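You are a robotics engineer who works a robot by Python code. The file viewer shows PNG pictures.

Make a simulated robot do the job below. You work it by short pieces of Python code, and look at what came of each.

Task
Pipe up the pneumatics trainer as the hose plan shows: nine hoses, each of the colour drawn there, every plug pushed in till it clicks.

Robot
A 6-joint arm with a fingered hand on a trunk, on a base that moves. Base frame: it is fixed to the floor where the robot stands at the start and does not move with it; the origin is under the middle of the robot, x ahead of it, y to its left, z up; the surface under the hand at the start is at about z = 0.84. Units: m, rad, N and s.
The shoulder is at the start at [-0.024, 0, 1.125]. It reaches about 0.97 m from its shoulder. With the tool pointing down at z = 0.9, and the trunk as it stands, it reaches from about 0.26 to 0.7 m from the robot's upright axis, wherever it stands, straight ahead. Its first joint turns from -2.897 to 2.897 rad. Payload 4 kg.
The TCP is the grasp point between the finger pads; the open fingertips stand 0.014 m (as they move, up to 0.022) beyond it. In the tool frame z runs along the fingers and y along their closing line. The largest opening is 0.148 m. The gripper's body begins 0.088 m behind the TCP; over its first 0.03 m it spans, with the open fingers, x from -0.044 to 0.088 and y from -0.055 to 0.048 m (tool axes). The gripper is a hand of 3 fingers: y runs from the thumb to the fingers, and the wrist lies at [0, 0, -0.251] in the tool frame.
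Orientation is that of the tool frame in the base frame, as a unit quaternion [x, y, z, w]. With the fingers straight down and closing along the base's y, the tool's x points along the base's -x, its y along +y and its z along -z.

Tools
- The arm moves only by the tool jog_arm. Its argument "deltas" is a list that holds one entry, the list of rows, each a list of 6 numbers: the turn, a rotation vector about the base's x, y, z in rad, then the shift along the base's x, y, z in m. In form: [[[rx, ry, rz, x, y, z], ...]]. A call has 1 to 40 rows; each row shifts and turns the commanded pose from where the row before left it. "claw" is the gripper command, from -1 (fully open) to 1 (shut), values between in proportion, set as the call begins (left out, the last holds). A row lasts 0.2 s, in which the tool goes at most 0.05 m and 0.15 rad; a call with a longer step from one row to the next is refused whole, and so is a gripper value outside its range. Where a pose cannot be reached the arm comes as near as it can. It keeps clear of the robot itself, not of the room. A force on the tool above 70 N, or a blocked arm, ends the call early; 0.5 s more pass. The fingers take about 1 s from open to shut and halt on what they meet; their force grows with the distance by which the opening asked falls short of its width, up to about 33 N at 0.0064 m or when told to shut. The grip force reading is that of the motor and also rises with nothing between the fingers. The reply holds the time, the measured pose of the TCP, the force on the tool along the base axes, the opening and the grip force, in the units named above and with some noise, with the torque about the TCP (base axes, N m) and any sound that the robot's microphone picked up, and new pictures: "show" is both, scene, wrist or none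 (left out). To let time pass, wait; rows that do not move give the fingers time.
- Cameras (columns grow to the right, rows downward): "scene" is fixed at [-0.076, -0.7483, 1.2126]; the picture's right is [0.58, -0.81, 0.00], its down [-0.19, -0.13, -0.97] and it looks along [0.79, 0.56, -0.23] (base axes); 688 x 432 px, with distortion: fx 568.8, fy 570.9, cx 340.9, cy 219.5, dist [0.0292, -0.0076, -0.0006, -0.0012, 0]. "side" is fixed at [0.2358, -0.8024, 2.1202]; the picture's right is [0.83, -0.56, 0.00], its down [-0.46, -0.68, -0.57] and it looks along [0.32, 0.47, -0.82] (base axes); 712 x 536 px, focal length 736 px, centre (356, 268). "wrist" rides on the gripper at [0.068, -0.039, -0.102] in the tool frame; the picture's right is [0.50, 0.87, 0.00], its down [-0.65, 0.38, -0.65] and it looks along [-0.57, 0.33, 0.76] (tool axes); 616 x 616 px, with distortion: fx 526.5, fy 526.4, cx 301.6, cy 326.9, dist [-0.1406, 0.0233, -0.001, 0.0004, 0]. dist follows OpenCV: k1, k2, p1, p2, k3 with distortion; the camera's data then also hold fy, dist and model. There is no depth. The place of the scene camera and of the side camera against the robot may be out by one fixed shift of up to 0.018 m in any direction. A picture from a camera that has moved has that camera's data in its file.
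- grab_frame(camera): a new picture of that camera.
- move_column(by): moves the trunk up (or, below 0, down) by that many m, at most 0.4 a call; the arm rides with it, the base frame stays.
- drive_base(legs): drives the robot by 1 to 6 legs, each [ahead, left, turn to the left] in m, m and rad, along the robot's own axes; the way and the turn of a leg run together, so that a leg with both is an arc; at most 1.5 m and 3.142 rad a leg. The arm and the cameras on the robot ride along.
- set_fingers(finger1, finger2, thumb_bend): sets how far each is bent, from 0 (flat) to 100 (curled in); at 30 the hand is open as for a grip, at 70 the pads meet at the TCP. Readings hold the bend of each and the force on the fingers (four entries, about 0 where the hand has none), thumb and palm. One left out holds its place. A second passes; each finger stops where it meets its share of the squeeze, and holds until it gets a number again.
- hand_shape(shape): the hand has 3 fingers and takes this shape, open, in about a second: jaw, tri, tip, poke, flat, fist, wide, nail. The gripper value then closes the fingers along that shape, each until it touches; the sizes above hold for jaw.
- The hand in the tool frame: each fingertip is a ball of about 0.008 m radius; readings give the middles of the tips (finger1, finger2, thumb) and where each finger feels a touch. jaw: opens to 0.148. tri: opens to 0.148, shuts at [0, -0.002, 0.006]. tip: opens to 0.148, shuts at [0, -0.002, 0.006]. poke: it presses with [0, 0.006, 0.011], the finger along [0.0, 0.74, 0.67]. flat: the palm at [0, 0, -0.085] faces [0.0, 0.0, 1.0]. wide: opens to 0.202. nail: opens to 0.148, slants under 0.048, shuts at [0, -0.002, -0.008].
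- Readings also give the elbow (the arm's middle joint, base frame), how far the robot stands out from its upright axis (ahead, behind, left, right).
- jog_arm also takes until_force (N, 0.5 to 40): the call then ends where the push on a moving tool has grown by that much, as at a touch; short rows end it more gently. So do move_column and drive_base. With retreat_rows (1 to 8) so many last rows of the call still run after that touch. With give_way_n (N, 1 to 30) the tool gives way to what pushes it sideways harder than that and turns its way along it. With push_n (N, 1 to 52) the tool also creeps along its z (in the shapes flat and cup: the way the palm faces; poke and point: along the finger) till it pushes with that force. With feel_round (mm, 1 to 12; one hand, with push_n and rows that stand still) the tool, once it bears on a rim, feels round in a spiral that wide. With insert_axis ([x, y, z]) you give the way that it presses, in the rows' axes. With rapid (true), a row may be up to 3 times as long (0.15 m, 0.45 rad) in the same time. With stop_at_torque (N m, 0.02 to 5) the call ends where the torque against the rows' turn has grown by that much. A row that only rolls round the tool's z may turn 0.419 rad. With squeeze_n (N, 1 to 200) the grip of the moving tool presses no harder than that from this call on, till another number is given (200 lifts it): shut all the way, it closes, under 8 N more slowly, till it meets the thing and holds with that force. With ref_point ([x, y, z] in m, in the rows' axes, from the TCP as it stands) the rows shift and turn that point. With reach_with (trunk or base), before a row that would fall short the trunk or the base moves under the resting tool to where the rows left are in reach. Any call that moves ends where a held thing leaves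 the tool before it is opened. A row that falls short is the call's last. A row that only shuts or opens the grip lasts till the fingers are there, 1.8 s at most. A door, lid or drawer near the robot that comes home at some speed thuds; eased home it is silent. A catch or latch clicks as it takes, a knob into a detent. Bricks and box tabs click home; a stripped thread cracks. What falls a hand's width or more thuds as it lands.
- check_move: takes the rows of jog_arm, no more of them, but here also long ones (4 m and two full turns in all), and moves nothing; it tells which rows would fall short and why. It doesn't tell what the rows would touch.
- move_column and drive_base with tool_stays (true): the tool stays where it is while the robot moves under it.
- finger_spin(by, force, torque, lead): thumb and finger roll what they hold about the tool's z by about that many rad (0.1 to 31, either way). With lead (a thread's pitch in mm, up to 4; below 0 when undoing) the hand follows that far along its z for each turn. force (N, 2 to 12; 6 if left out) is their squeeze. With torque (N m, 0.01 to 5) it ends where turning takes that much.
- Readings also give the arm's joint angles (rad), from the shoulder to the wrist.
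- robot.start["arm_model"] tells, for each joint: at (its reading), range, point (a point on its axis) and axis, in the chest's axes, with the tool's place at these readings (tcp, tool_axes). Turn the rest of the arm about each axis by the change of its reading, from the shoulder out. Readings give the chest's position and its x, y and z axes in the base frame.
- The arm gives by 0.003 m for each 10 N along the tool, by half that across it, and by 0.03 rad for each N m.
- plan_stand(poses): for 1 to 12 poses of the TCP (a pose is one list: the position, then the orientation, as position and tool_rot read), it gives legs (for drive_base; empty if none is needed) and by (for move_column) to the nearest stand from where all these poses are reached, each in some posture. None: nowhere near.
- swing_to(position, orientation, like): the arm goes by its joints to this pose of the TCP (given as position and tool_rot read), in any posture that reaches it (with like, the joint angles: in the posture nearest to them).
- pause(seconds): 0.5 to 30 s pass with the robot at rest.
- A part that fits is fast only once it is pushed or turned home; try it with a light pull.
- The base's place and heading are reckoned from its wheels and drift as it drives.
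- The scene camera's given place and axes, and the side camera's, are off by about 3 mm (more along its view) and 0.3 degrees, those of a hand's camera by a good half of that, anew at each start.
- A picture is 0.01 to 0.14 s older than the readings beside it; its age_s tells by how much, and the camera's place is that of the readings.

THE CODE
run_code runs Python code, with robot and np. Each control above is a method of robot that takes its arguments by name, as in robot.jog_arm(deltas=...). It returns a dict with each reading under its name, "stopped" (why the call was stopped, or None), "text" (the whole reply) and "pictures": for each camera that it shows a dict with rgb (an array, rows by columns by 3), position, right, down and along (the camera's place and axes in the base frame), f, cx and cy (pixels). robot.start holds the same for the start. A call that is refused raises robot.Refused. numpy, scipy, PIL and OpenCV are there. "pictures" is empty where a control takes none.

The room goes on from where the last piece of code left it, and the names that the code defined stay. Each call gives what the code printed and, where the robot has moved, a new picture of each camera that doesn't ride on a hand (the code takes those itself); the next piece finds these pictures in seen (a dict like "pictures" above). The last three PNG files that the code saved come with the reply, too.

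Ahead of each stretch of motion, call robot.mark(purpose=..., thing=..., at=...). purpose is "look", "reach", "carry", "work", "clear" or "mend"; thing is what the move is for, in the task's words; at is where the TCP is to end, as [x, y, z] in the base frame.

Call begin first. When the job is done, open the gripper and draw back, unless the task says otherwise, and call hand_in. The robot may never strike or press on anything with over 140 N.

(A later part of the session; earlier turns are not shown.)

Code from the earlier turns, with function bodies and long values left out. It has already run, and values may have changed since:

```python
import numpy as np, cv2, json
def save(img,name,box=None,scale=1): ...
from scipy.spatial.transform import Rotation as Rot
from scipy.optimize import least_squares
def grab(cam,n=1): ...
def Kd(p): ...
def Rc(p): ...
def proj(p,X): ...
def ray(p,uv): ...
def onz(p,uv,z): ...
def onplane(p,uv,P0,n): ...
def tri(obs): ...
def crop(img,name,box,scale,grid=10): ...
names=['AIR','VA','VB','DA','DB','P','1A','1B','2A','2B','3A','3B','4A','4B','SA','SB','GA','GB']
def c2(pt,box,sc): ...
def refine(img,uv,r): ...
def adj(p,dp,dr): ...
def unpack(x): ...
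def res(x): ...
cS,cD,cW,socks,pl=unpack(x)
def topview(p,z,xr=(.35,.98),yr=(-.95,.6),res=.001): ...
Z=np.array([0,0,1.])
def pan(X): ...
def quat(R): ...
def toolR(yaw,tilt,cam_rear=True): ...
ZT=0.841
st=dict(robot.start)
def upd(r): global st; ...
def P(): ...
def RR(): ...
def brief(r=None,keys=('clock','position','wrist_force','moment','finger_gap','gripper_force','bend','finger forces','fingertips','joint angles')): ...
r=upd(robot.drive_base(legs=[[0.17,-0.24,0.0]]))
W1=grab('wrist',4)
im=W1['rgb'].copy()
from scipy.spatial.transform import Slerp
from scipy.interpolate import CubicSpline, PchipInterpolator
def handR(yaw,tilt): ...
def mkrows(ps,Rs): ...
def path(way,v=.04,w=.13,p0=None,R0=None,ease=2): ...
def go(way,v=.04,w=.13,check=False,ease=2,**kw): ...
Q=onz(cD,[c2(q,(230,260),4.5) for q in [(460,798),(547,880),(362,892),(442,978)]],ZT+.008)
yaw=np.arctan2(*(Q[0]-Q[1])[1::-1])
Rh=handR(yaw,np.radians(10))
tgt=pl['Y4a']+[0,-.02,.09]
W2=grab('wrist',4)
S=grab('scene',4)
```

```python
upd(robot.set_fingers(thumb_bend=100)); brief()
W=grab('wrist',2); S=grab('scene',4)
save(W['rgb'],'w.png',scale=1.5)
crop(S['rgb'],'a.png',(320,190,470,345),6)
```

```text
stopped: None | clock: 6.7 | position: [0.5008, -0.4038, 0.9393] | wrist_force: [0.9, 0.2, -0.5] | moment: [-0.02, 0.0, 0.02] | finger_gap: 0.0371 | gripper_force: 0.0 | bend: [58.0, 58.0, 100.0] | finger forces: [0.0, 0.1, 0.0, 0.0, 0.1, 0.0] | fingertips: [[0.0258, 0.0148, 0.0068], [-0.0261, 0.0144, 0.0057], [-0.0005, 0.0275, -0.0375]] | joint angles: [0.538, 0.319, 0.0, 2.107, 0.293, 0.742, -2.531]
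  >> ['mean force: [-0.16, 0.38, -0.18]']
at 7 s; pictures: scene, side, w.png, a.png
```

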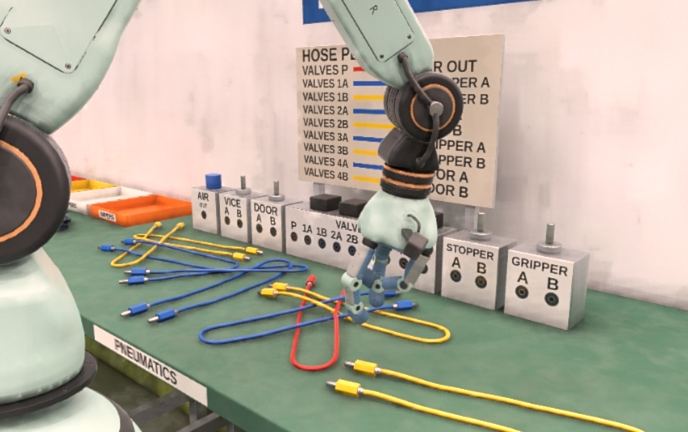

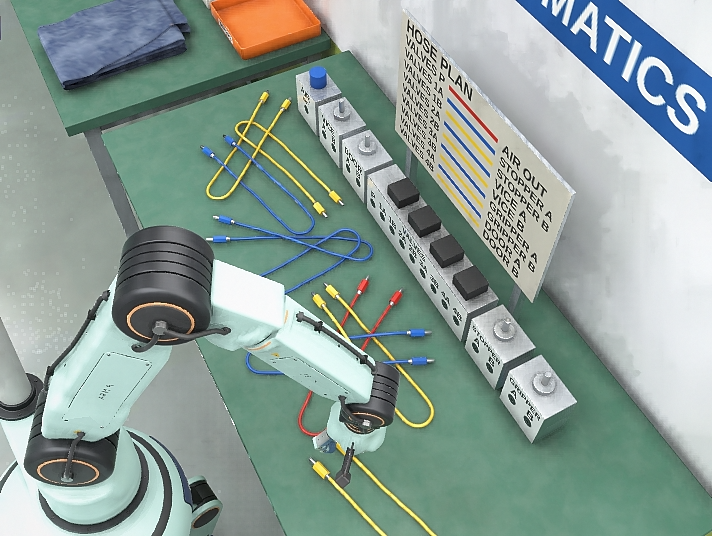

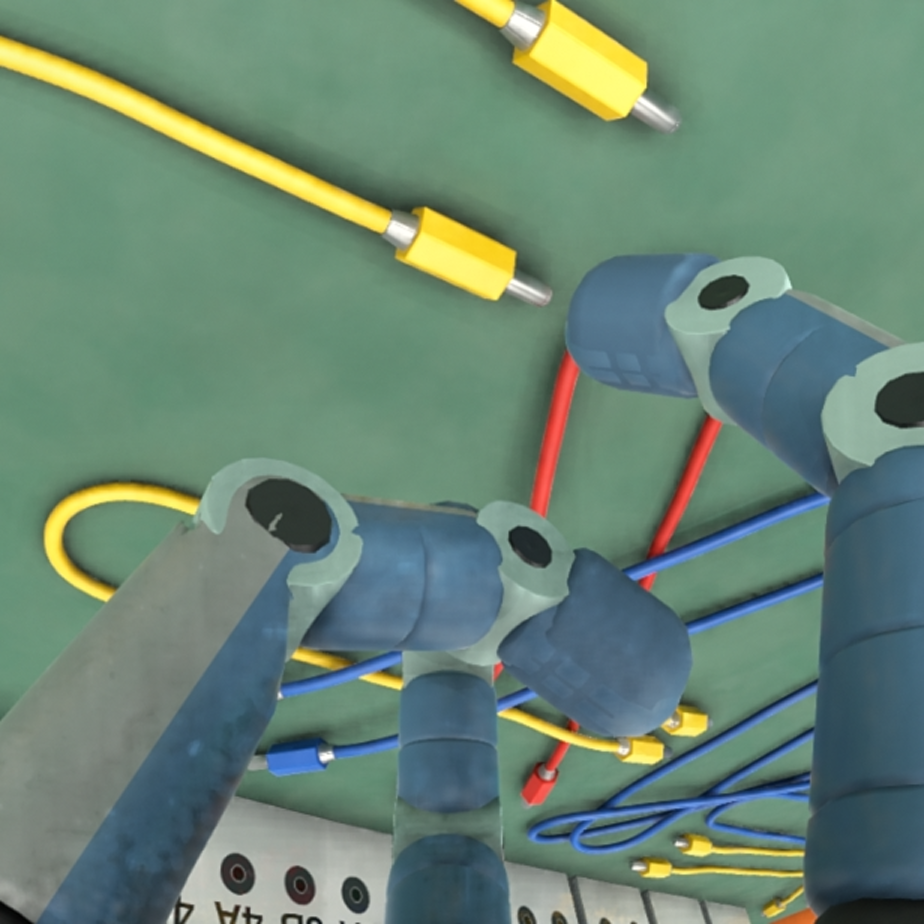

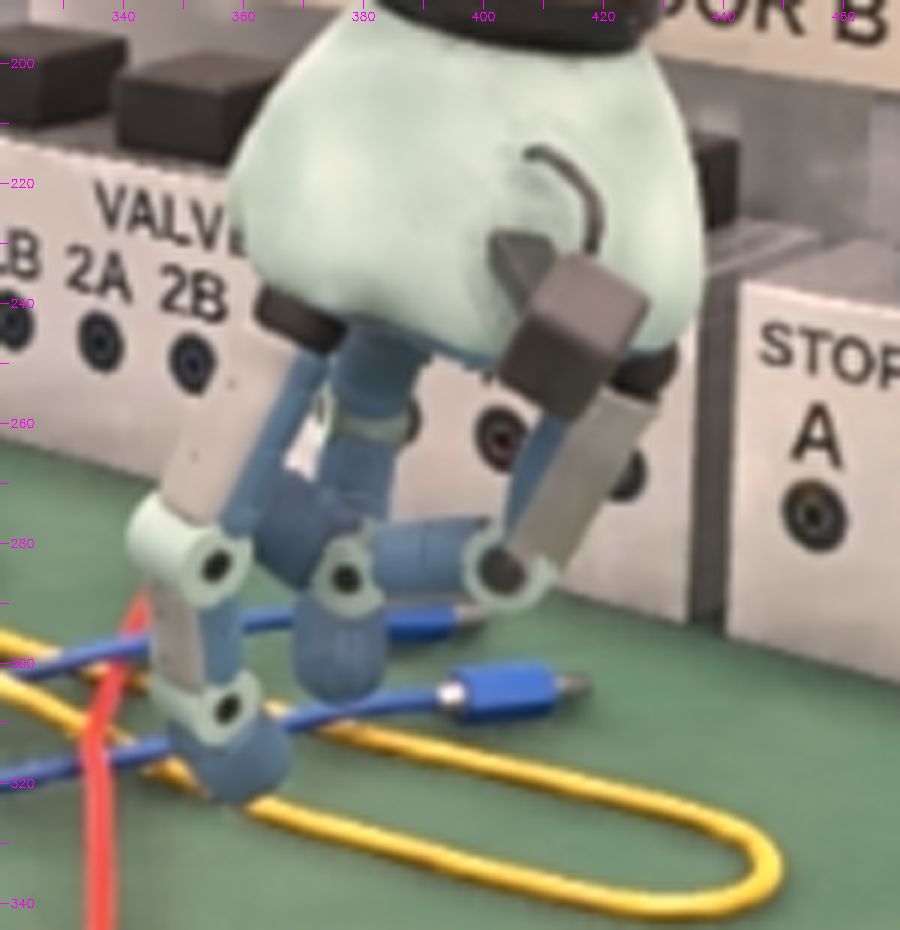

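```python
from scipy.spatial import ConvexHull
from scipy.ndimage import map_coordinates, gaussian_filter
def score(img,col):
    f=img.astype(np.float32); R,G,B=f[...,0],f[...,1],f[...,2]
    if col=='Y': s=(np.minimum(R,G*1.25)-B)/(R+G+B+30)*3.0; lo,hi=.15,.85
    elif col=='R': s=(R-np.maximum(G,B))/(R+G+B+30)*3.0; lo,hi=.0,1.0
    else: s=(B-.5*R-.5*G)/(R+G+B+30)*3.0; lo,hi=.25,.95
    return np.clip((s-lo)/(hi-lo),0,1)
PL=dict(R=.009,L=.026,Ls=.012,rs=.003)
def plug_axes(yaw,pitch):
    a=np.array([np.cos(yaw)*np.cos(pitch),np.sin(yaw)*np.cos(pitch),np.sin(pitch)]); b=np.array([-np.sin(yaw),np.cos(yaw),0]); return a,b,np.cross(a,b)
def hexpts(c,yaw,pitch,roll,R=None,L=None):
    R=R or PL['R']; L=L or PL['L']; a,b,u=plug_axes(yaw,pitch); k=roll+np.arange(6)*np.pi/3
    ring=R*(np.outer(np.cos(k),b)+np.outer(np.sin(k),u))
    return np.r_[c+ring+a*L/2,c+ring-a*L/2]
def hull(p,V):
    uv=proj(p,V); return uv[ConvexHull(uv).vertices]
def edgepts(sc,H,k,step=2.):
    out=[]
    for i in range(len(H)):
        A,B=H[i],H[(i+1)%len(H)]; l=np.linalg.norm(B-A); t=(B-A)/l; n=np.array([t[1],-t[0]])
        for s in np.arange(step/2,l,step):
            q=A+t*s; d=np.arange(-k-2,k+2.01,.25); pr=map_coordinates(sc,[q[1]+n[1]*d,q[0]+n[0]*d],order=1,mode='nearest')
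            g=pr[:-12]-pr[12:]; j=np.argmax(g*np.exp(-.5*(d[6:-6]/(1.5*k))**2))
            if g[j]>.4:
                lo,hi=max(j-4,0),min(j+5,len(g)); w=np.clip(g[lo:hi]-.7*g[j],0,None); out.append(q+n*(d[6:-6][lo:hi]@w/w.sum()))
    return np.array(out)
def sdist(H,E):
    T=np.roll(H,-1,0)-H; T/=np.linalg.norm(T,axis=1,keepdims=True); Nn=np.c_[T[:,1],-T[:,0]]
    return (E@Nn.T-(H*Nn).sum(1)).max(1)
def fit_sil(p,sc,model,x0,prior=None,ks=(10,6,4,3)):
    x=np.array(x0,float)
    for k in ks:
        E=edgepts(sc,hull(p,model(x)),k)
        if len(E)<8: return x,E,9,0
        f=lambda y: np.r_[sdist(hull(p,model(y)),E),prior(y) if prior else []]
        o=least_squares(f,x,loss='cauchy',f_scale=max(.6,k/5),x_scale='jac'); x=o.x
    d=sdist(hull(p,model(x)),E); H=hull(p,model(x)); per=np.linalg.norm(np.roll(H,-1,0)-H,axis=1).sum()
    return x,E,np.median(np.abs(d)),(np.abs(d)<1).sum()*2/per
def draw_plug(im,p,c,yaw,pitch,roll,sc=1,off=(0,0),E=None):
    f=lambda u: tuple(np.round((np.array(u)-off+.5)*sc-.5).astype(int))
    H=hull(p,hexpts(c,yaw,pitch,roll))
    for i in range(len(H)): cv2.line(im,f(H[i]),f(H[(i+1)%len(H)]),(255,0,255),1,cv2.LINE_AA)
    a,_,_=plug_axes(yaw,pitch); u=proj(p,[c+a*(PL['L']/2+PL['Ls']),c+a*PL['L']/2,c-a*PL['L']/2,c-a*(PL['L']/2+.007)])
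    cv2.line(im,f(u[0]),f(u[1]),(255,0,0),1,cv2.LINE_AA); cv2.circle(im,f(u[0]),3,(255,0,0),1); cv2.line(im,f(u[2]),f(u[3]),(0,0,0),1,cv2.LINE_AA)
    if E is not None:
        for e in E: cv2.circle(im,f(e),1,(0,255,255),-1)
sc=score(W2['rgb'],'Y'); im=crop(W2['rgb'],None,(220,0,480,230),5,0)
for uv in ((304,169),(387,40)):
    c0=onz(W2,[uv],ZT+.008)[0]; best=None
    for r0 in (0,.5):
        m=lambda y: hexpts(np.r_[y[:2],ZT+.008],y[2],0,y[3],y[4],y[5])
        xx,E,md,cov=fit_sil(W2,sc,m,[c0[0],c0[1],yaw,r0,.009,.026]); print(xx,np.degrees(xx[2:4]),md,cov)
        if best is None or cov>best[2]: best=(xx,E,cov)
    xx,E,_=best; draw_plug(im,W2,np.r_[xx[:2],ZT+.008],xx[2],0,xx[3],5,(220,0),E)
save(im,'w.png')
```

```text
[ 0.5042 -0.3827  1.7546 -0.0678  0.0081  0.0279] [100.533   -3.8839] 0.11542671842067875 0.8832945530295242
[ 0.5039 -0.381   1.7517 -0.024   0.0082  0.0243] [100.3678  -1.3762] 0.1275183796105952 0.8295711944953138
[ 0.4499 -0.3928  1.7556  0.0032  0.0081  0.0278] [100.5857   0.1839] 0.10498418473602555 0.8382441236826011
[ 0.4499 -0.3928  1.7555  1.0507  0.0081  0.0278] [100.5839  60.1984] 0.10509850759078176 0.8382147174509583
at 7 s; pictures: w.png
```

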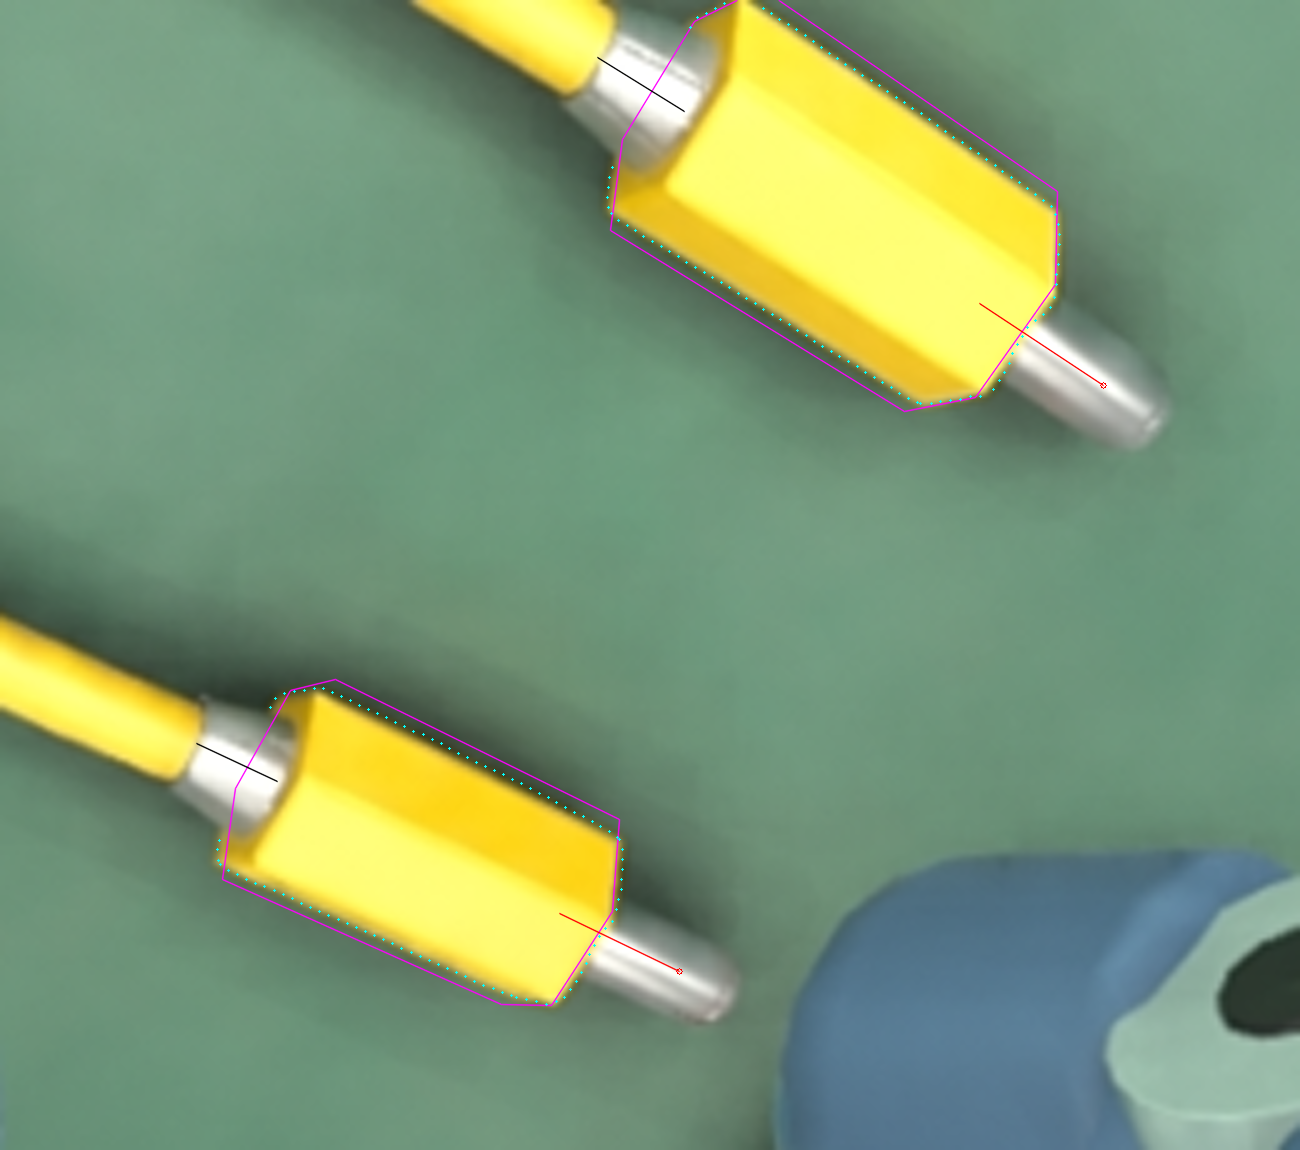

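```python
PL.update(R=.008,L=.0278,Ls=.016)
TILT=np.radians(20); PIN=np.array([0,.0092,.006])
def fit_table(p,col,c0,yaw0,z=None,name='w.png',pitchfree=False):
    z=ZT+.007 if z is None else z
    sc=score(p['rgb'],col); best=None; a,b,_=plug_axes(yaw0,0)
    for da in (0,-.003,.003):
      for db in (0,-.003,.003):
        c=np.array(c0)+a*da+b*db
        m=lambda y: hexpts(np.r_[y[:2],z],y[2],0,y[3])
        xx,E,md,cov=fit_sil(p,sc,m,[c[0],c[1],yaw0,0],prior=lambda y:[y[3]/.15])
        if best is None or cov>best[3]+.01: best=(xx,E,md,cov)
    xx,E,md,cov=best; c=np.r_[xx[:2],z]; u=proj(p,c)[0]
    x0,y0=int(np.clip(u[0]-110,0,396)),int(np.clip(u[1]-90,0,436))
    if name:
        im=crop(p['rgb'],None,(x0,y0,x0+220,y0+180),3,0); draw_plug(im,p,c,xx[2],0,xx[3],3,(x0,y0),E); save(im,name)
    print('plug',c,'yaw',np.degrees(xx[2]).round(1),'roll',np.degrees(xx[3]).round(1),'fit',round(md,2),round(cov,2))
    return c,xx[2]
c,yaw=fit_table(W2,'Y',[.5042,-.3827,0],yaw)
def grasp_pose(c,yaw,h,back=.004,tilt=None):
    R=handR(yaw,TILT if tilt is None else tilt); a,_,_=plug_axes(yaw,0)
    q=np.r_[c[:2],h]-a*back
    return q-R@PIN,R
g,Rg=grasp_pose(c,yaw,ZT+.008)
robot.mark(purpose='reach',thing='yellow hose, first plug',at=list(map(float,g)))
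go([(g+[0,0,.035],Rg),(g+[0,0,.005],Rg)],v=.03); brief()
def tips(): return P()+np.array(st['fingertips'])@RR().T
print(tips())
upd(robot.jog_arm(deltas=[[[0,0,0,0,0,-.0015]]*9],until_force=2.5)); brief(); print(tips())
W=grab('wrist',2); S=grab('scene',4)
save(W['rgb'],'w.png',scale=1.5)
crop(S['rgb'],'a.png',(300,260,450,410),6)
```

```text
plug [ 0.5045 -0.3822  0.848 ] yaw 100.5 roll -6.4 fit 0.15 0.88
stopped: None | clock: 8.2 | position: [0.5076, -0.3962, 0.8562] | wrist_force: [-0.6, 0.4, -0.1] | moment: [0.0, -0.01, 0.01] | finger_gap: 0.0381 | gripper_force: 0.1 | bend: [58.0, 58.0, 100.0] | finger forces: [0.1, 0.0, 0.0, 0.0, 0.0, 0.0] | fingertips: [[0.0258, 0.0148, 0.0068], [-0.0261, 0.0144, 0.0057], [0.0, 0.0279, -0.0382]] | joint angles: [0.578, 0.579, 0.0, 2.018, 0.496, 0.747, -2.749]
  >> ["joints allow a turn about the tool's z of: [5.76, -0.175]"]
[[ 0.4793 -0.3849  0.8548]
 [ 0.5305 -0.3763  0.8559]
 [ 0.5051 -0.3835  0.9017]]
stopped: stopped in row 6: the force on the tool changed by as much as was asked; the commanded pose now lies on the row's line, as far along as the tool got | clock: 9.9 | position: [0.5088, -0.3961, 0.8511] | wrist_force: [0.4, 0.4, 1.2] | moment: [0.0, -0.02, 0.01] | finger_gap: 0.038 | gripper_force: 0.8 | bend: [58.0, 58.0, 100.0] | finger forces: [0.5, 0.1, 0.0, 0.1, 0.0, 0.0] | fingertips: [[0.0258, 0.0148, 0.0068], [-0.0261, 0.0144, 0.0057], [0.0, 0.0279, -0.0382]] | joint angles: [0.574, 0.595, 0.0, 2.016, 0.503, 0.735, -2.756]
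  >> ['touch: [[0.0276, 0.0112, 0.0146], -, -]', "joints allow a turn about the tool's z of: [5.76, -0.175]", "stopped in row 6: the force on the tool changed by as much as was asked; the commanded pose now lies on the row's line, as far along as the tool got"]
[[ 0.4805 -0.3847  0.8497]
 [ 0.5317 -0.3762  0.8508]
 [ 0.5063 -0.3833  0.8966]]
at 10 s; pictures: scene, side, w.png, a.png
```

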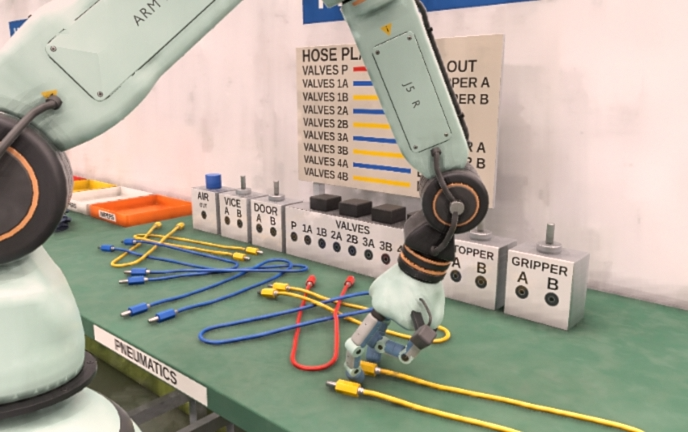

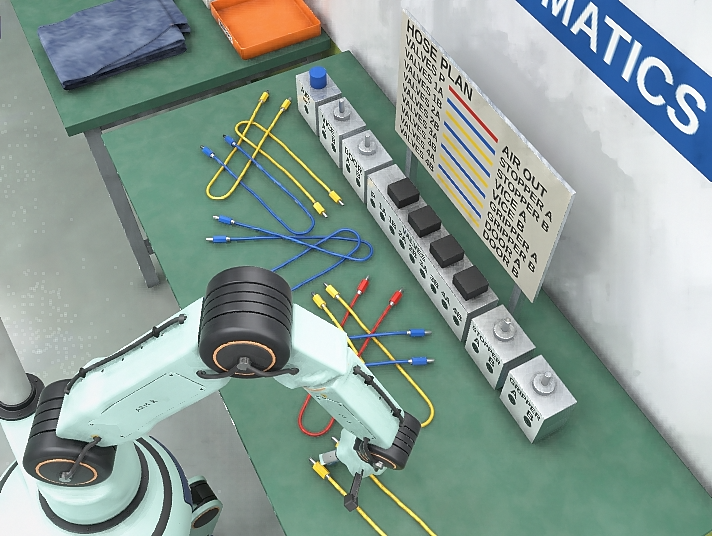

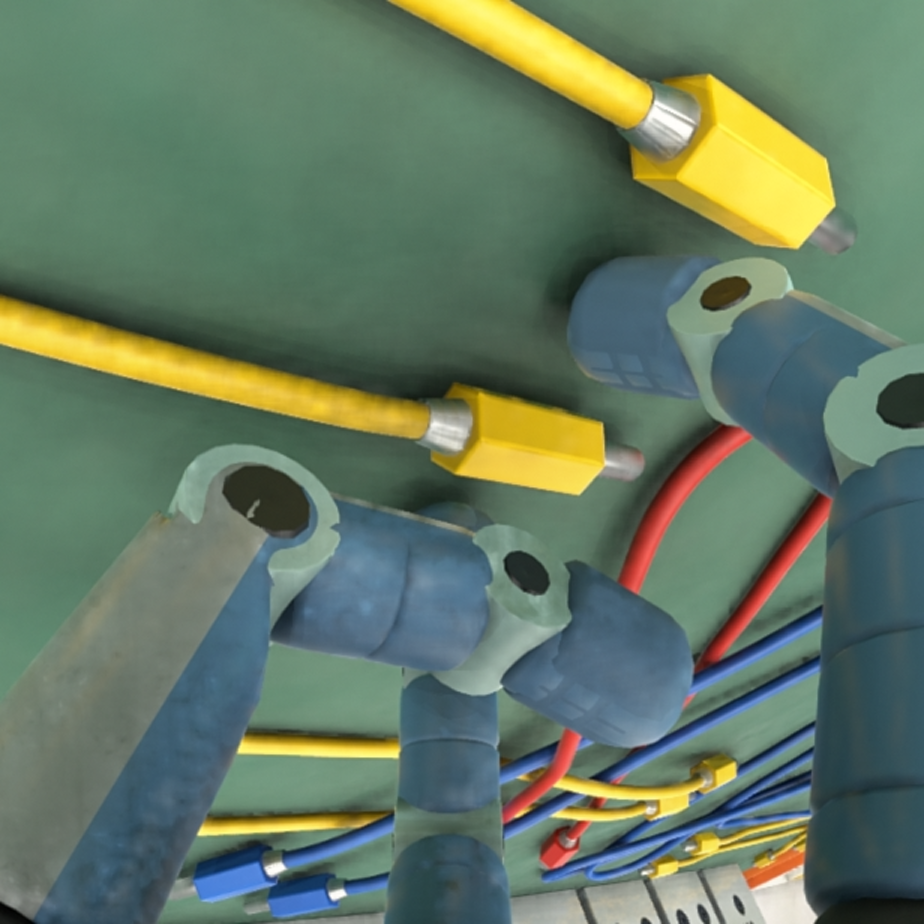

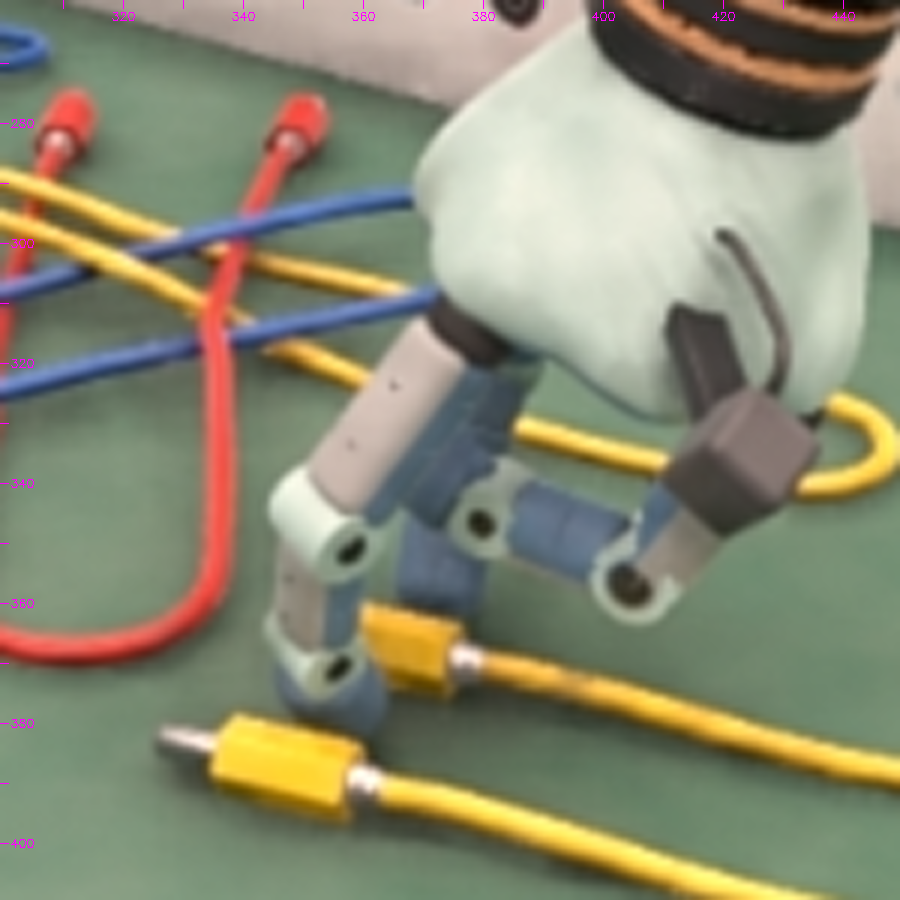

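```python
ZT=.8412
W3=grab('wrist',3); c3,yaw3=fit_table(W3,'Y',c,yaw,name=None)
upd(robot.jog_arm(deltas=[[[0,0,0,-.001,0,.0015]]])); brief()
upd(robot.set_fingers(finger1=70,finger2=70)); brief(); print(tips())
W=grab('wrist',2); S=grab('scene',4)
save(W['rgb'],'w.png',scale=1.5)
crop(S['rgb'],'a.png',(300,260,450,410),6)
```

```text
plug [ 0.5043 -0.3831  0.8482] yaw 100.9 roll 0.5 fit 0.26 0.88
stopped: None | clock: 10.5 | position: [0.505, -0.3953, 0.8516] | wrist_force: [0.2, 0.7, 0.4] | moment: [0.03, 0.02, -0.01] | finger_gap: 0.0383 | gripper_force: 0.2 | bend: [58.0, 58.0, 99.0] | finger forces: [0.0, 0.0, 0.0, 0.0, 0.0, 0.0] | fingertips: [[0.0258, 0.0148, 0.0068], [-0.0261, 0.0144, 0.0057], [0.0, 0.0279, -0.0382]] | joint angles: [0.578, 0.588, 0.0, 2.025, 0.503, 0.733, -2.759]
  >> ["joints allow a turn about the tool's z of: [5.76, -0.175]"]
stopped: None | clock: 11.7 | position: [0.5059, -0.3949, 0.8571] | wrist_force: [-0.5, 2.9, 16.4] | moment: [0.23, 0.03, -0.01] | finger_gap: 0.0403 | gripper_force: 10.3 | bend: [63.0, 64.0, 100.0] | finger forces: [10.3, 10.7, 0.0, 0.0, 0.1, 0.1] | fingertips: [[0.0145, 0.0081, 0.0096], [-0.0128, 0.0066, 0.0112], [0.0, 0.0279, -0.0382]] | joint angles: [0.579, 0.579, 0.0, 2.021, 0.501, 0.75, -2.756]
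  >> ['mean force: [-0.36, 1.48, 8.68]', 'touch: [[0.0139, 0.0055, 0.0178], [-0.0123, 0.0032, 0.0183], -]']
[[ 0.4897 -0.3868  0.8509]
 [ 0.5167 -0.3826  0.849 ]
 [ 0.5035 -0.3824  0.9027]]
at 12 s; pictures: scene, side, w.png, a.png
```

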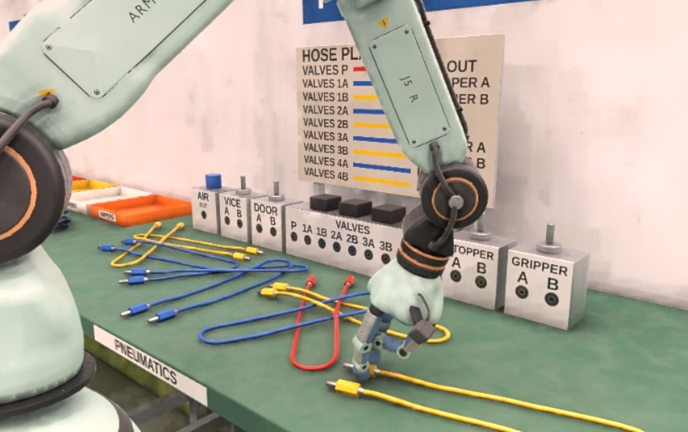

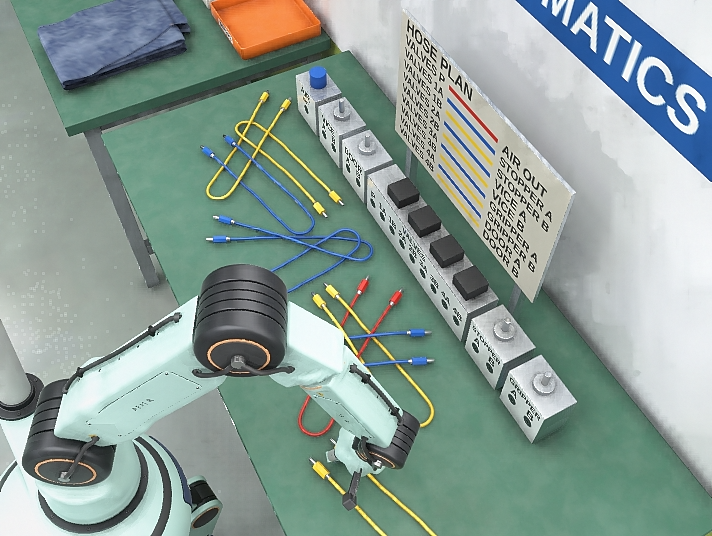

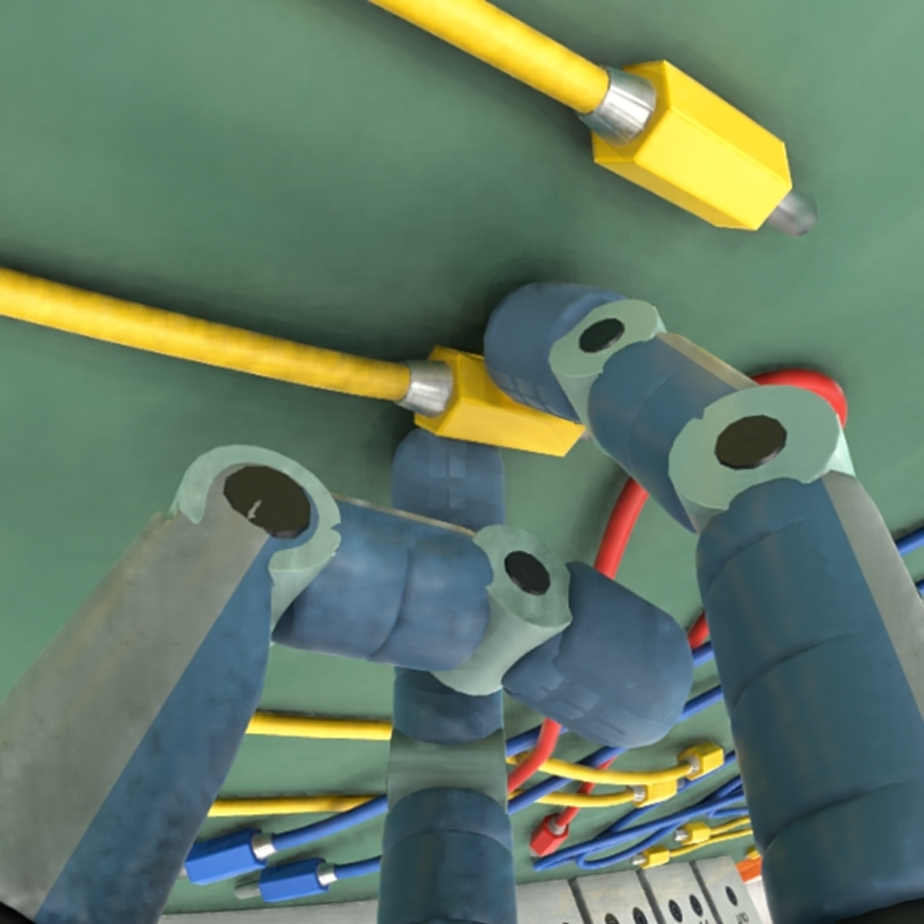

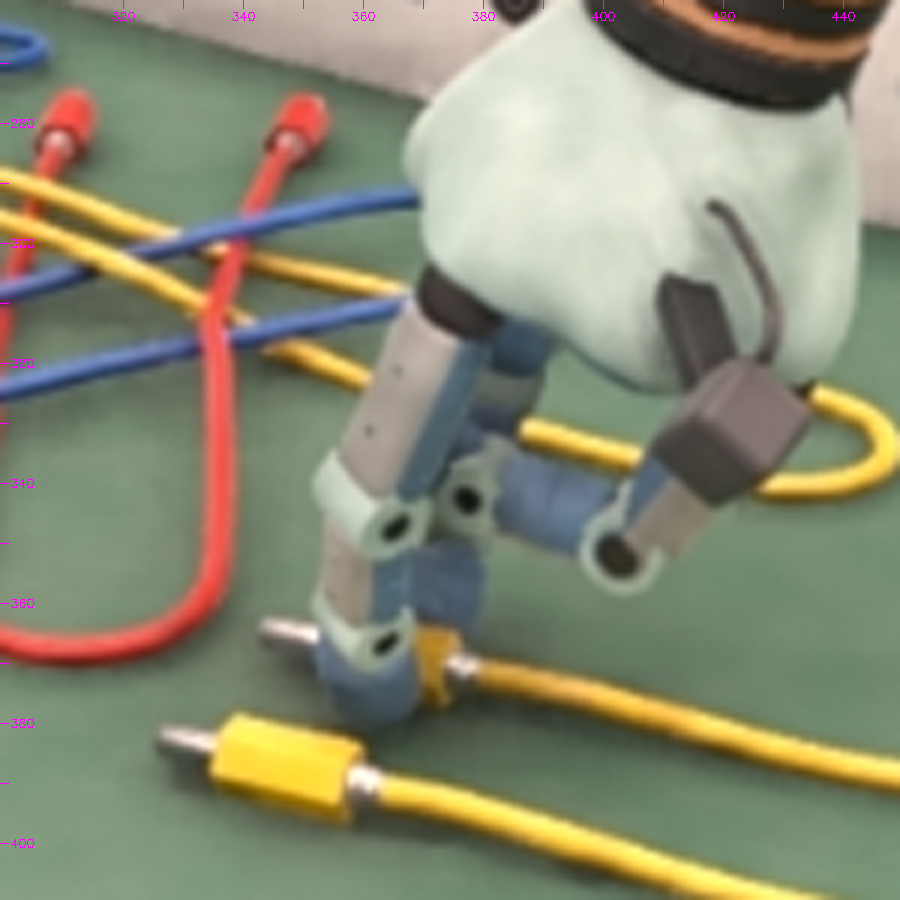

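```python
robot.mark(purpose='carry',thing='yellow hose, first plug',at=list(map(float,P()+[0,0,.05])))
upd(robot.jog_arm(deltas=[[[0,0,0,0,0,z] for z in (.004,.008,.012,.016,.01)]])); brief(); print(tips())
W=grab('wrist',2); S=grab('scene',4)
save(W['rgb'],'w.png',scale=1.5)
crop(S['rgb'],'a.png',(300,260,450,410),6)
```

```text
stopped: stopped in row 5: the held thing left the tool; the commanded pose is now the measured one | clock: 13.0 | position: [0.506, -0.3961, 0.8807] | wrist_force: [-0.6, 0.1, 0.3] | moment: [-0.01, 0.0, 0.01] | finger_gap: 0.0421 | gripper_force: 0.0 | bend: [70.0, 71.0, 100.0] | finger forces: [0.1, 0.0, 0.0, 0.0, 0.0, 0.0] | fingertips: [[0.0075, -0.0034, 0.0075], [-0.0039, -0.003, 0.008], [-0.0002, 0.0278, -0.0393]] | joint angles: [0.581, 0.524, 0.0, 2.025, 0.469, 0.792, -2.717]
  >> ["joints allow a turn about the tool's z of: [5.585, -0.175]", 'stopped in row 5: the held thing left the tool; the commanded pose is now the measured one']
[[ 0.4987 -0.398   0.8725]
 [ 0.5099 -0.3954  0.8722]
 [ 0.5038 -0.3839  0.9272]]
at 13 s; pictures: scene, side, w.png, a.png
```

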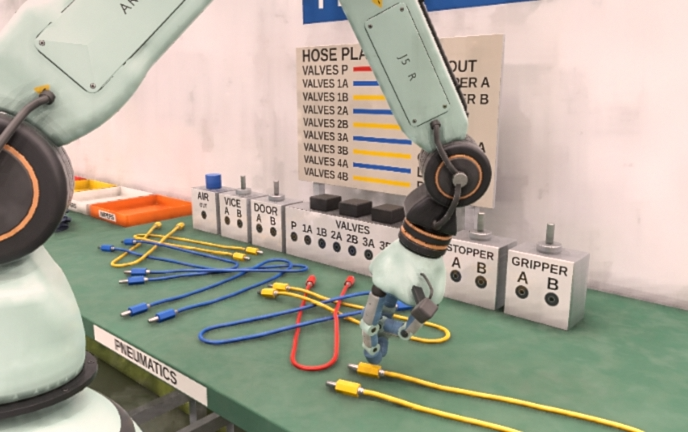

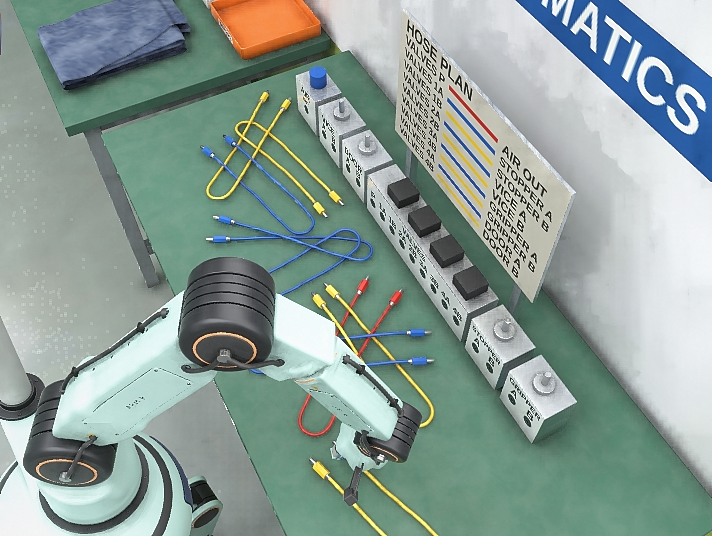

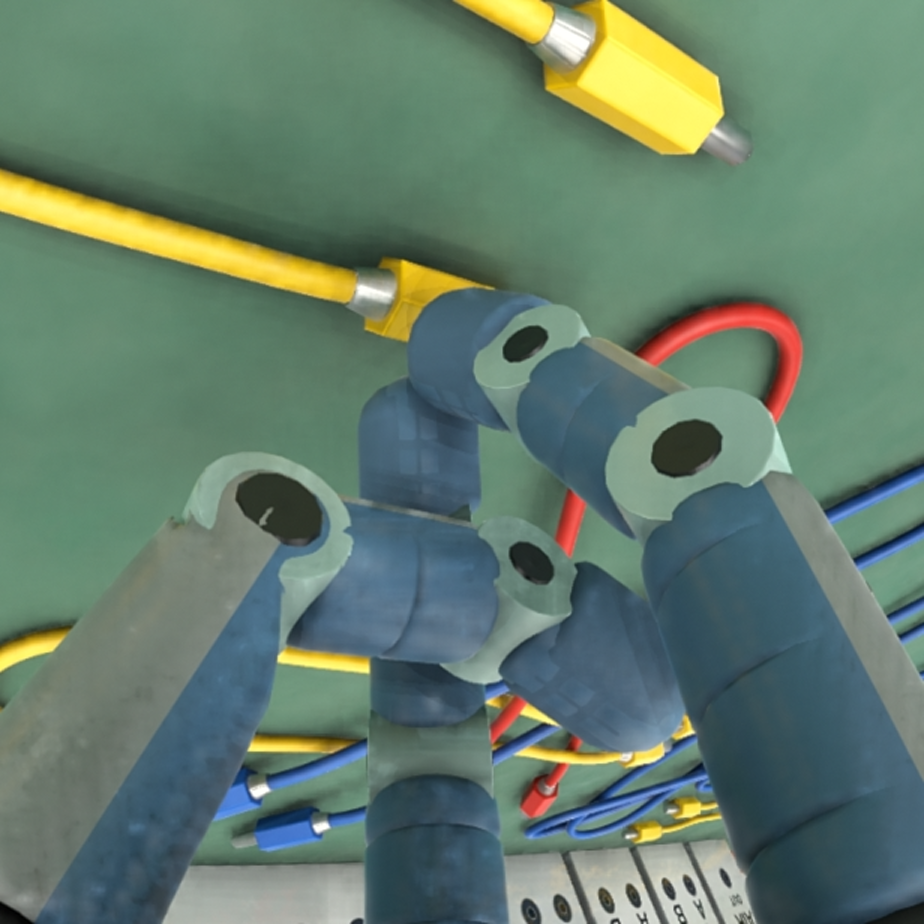

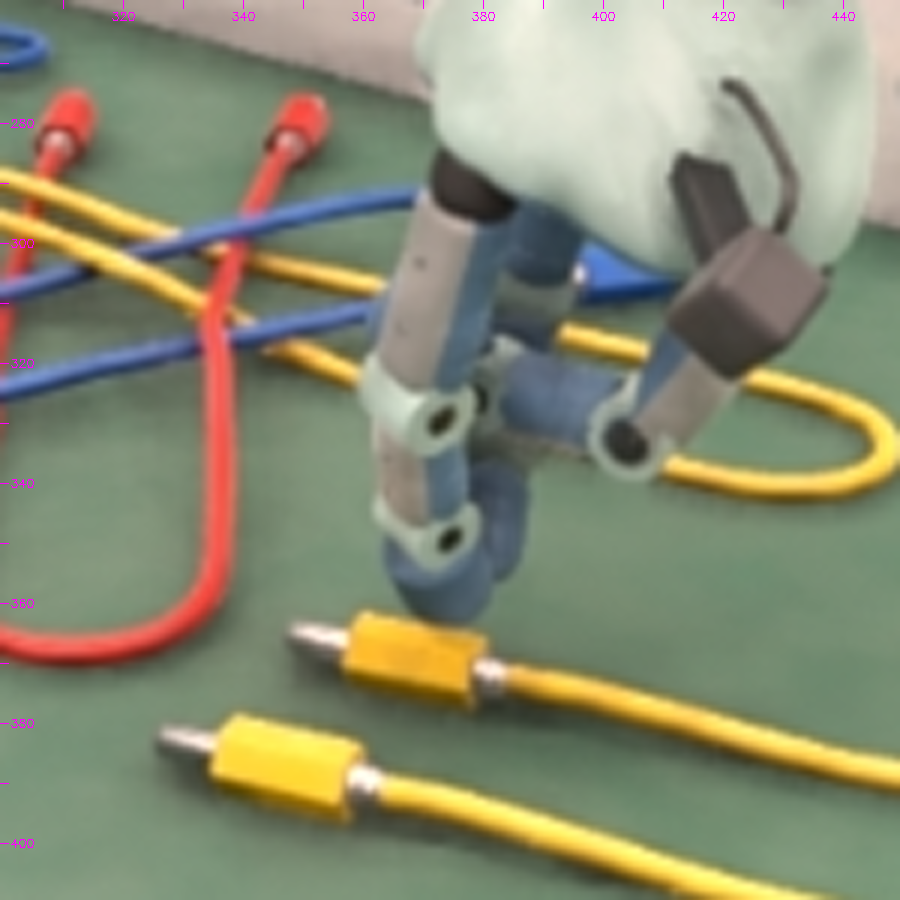

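```python
PICS=[]
def look(n=3,name=None,scale=1.5):
    p=grab('wrist',n); p['st']={k:st[k] for k in ('position','tool_rot','fingertips')}; PICS.append(p)
    if name: save(p['rgb'],name,scale=scale)
    return p
robot.mark(purpose='mend',thing='yellow hose, first plug',at=list(map(float,g)))
upd(robot.set_fingers(finger1=59,finger2=59)); brief()
W=look(name='w.png')
c,yaw=fit_table(W,'Y',c3-.005*plug_axes(yaw,0)[0],yaw,name='f.png')
print(tips())
```

```text
stopped: None | clock: 14.2 | position: [0.5057, -0.396, 0.8806] | wrist_force: [0.2, 0.8, 0.9] | moment: [-0.02, 0.01, -0.02] | finger_gap: 0.0383 | gripper_force: 0.1 | bend: [59.0, 59.0, 100.0] | finger forces: [0.1, 0.1, 0.0, 0.0, 0.0, 0.0] | fingertips: [[0.0245, 0.0142, 0.0057], [-0.0243, 0.0142, 0.0057], [-0.0002, 0.0278, -0.0393]] | joint angles: [0.581, 0.524, 0.0, 2.025, 0.469, 0.792, -2.717]
  >> ['mean force: [-0.06, 0.06, -0.07]']
plug [ 0.5034 -0.3891  0.8482] yaw 101.6 roll -7.5 fit 0.29 0.82
[[ 0.4789 -0.3853  0.8801]
 [ 0.5269 -0.3766  0.8803]
 [ 0.5035 -0.3838  0.9271]]
at 14 s; pictures: scene, side, w.png, f.png
```

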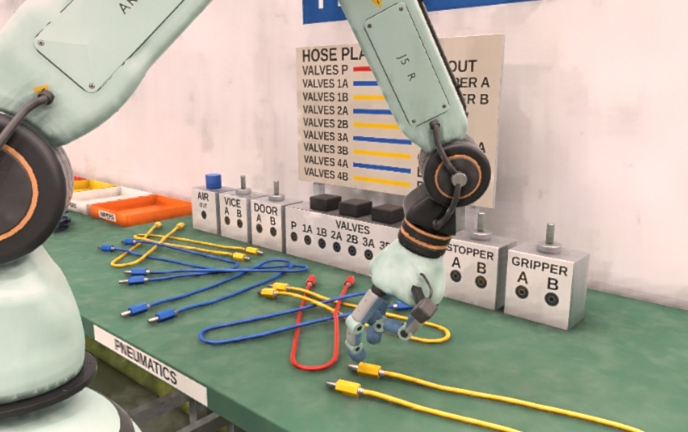

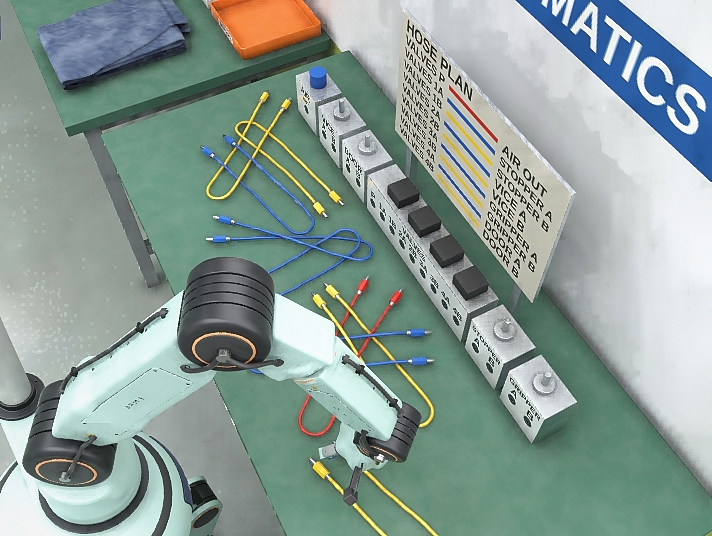

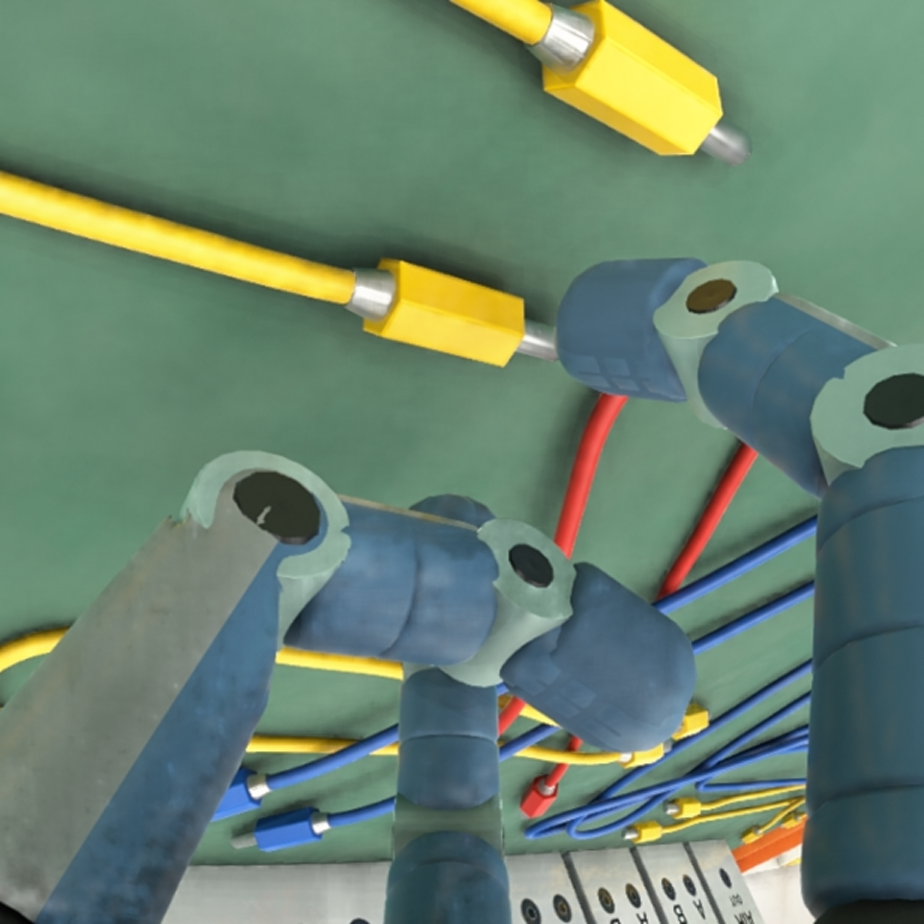

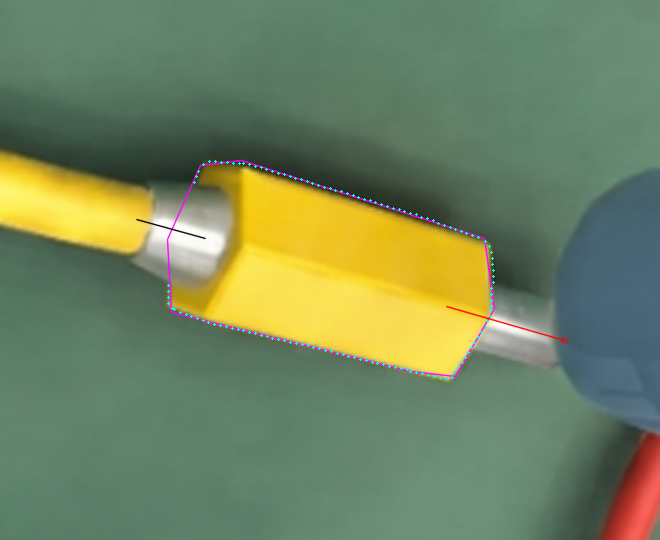

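```python
upd(robot.hand_shape(shape='nail')); brief()
upd(robot.set_fingers(finger1=61,finger2=61,thumb_bend=100)); brief(); print(st['shape'])
W=look(name='w.png'); S=grab('scene',4)
crop(S['rgb'],'a.png',(300,260,450,410),6)
```

```text
stopped: None | clock: 15.1 | position: [0.5067, -0.3955, 0.8856] | wrist_force: [-1.7, 6.1, 14.2] | moment: [-0.61, -0.13, -0.02] | finger_gap: 0.1406 | gripper_force: 0.1 | bend: [31.0, 31.0, 33.0] | finger forces: [0.0, 0.0, 0.0, 0.1, 0.0, 0.0] | fingertips: [[0.0694, 0.0397, 0.0073], [-0.0693, 0.0413, 0.0062], [0.0004, -0.0663, 0.0108]] | joint angles: [0.578, 0.511, 0.0, 2.03, 0.464, 0.789, -2.709]
stopped: None | clock: 16.6 | position: [0.5074, -0.3974, 0.8807] | wrist_force: [0.3, 0.2, -0.4] | moment: [0.02, 0.02, 0.0] | finger_gap: 0.0166 | gripper_force: 0.2 | bend: [61.0, 61.0, 76.0] | finger forces: [0.0, 0.1, 0.0, 0.0, 0.0, 0.0] | fingertips: [[0.0213, 0.0137, 0.0058], [-0.0221, 0.0127, 0.0056], [-0.0005, 0.0134, -0.0172]] | joint angles: [0.581, 0.522, 0.0, 2.025, 0.469, 0.791, -2.717]
  >> ['mean force: [-0.21, -0.64, 5.17]']
fingers
at 17 s; pictures: scene, side, w.png, a.png
```

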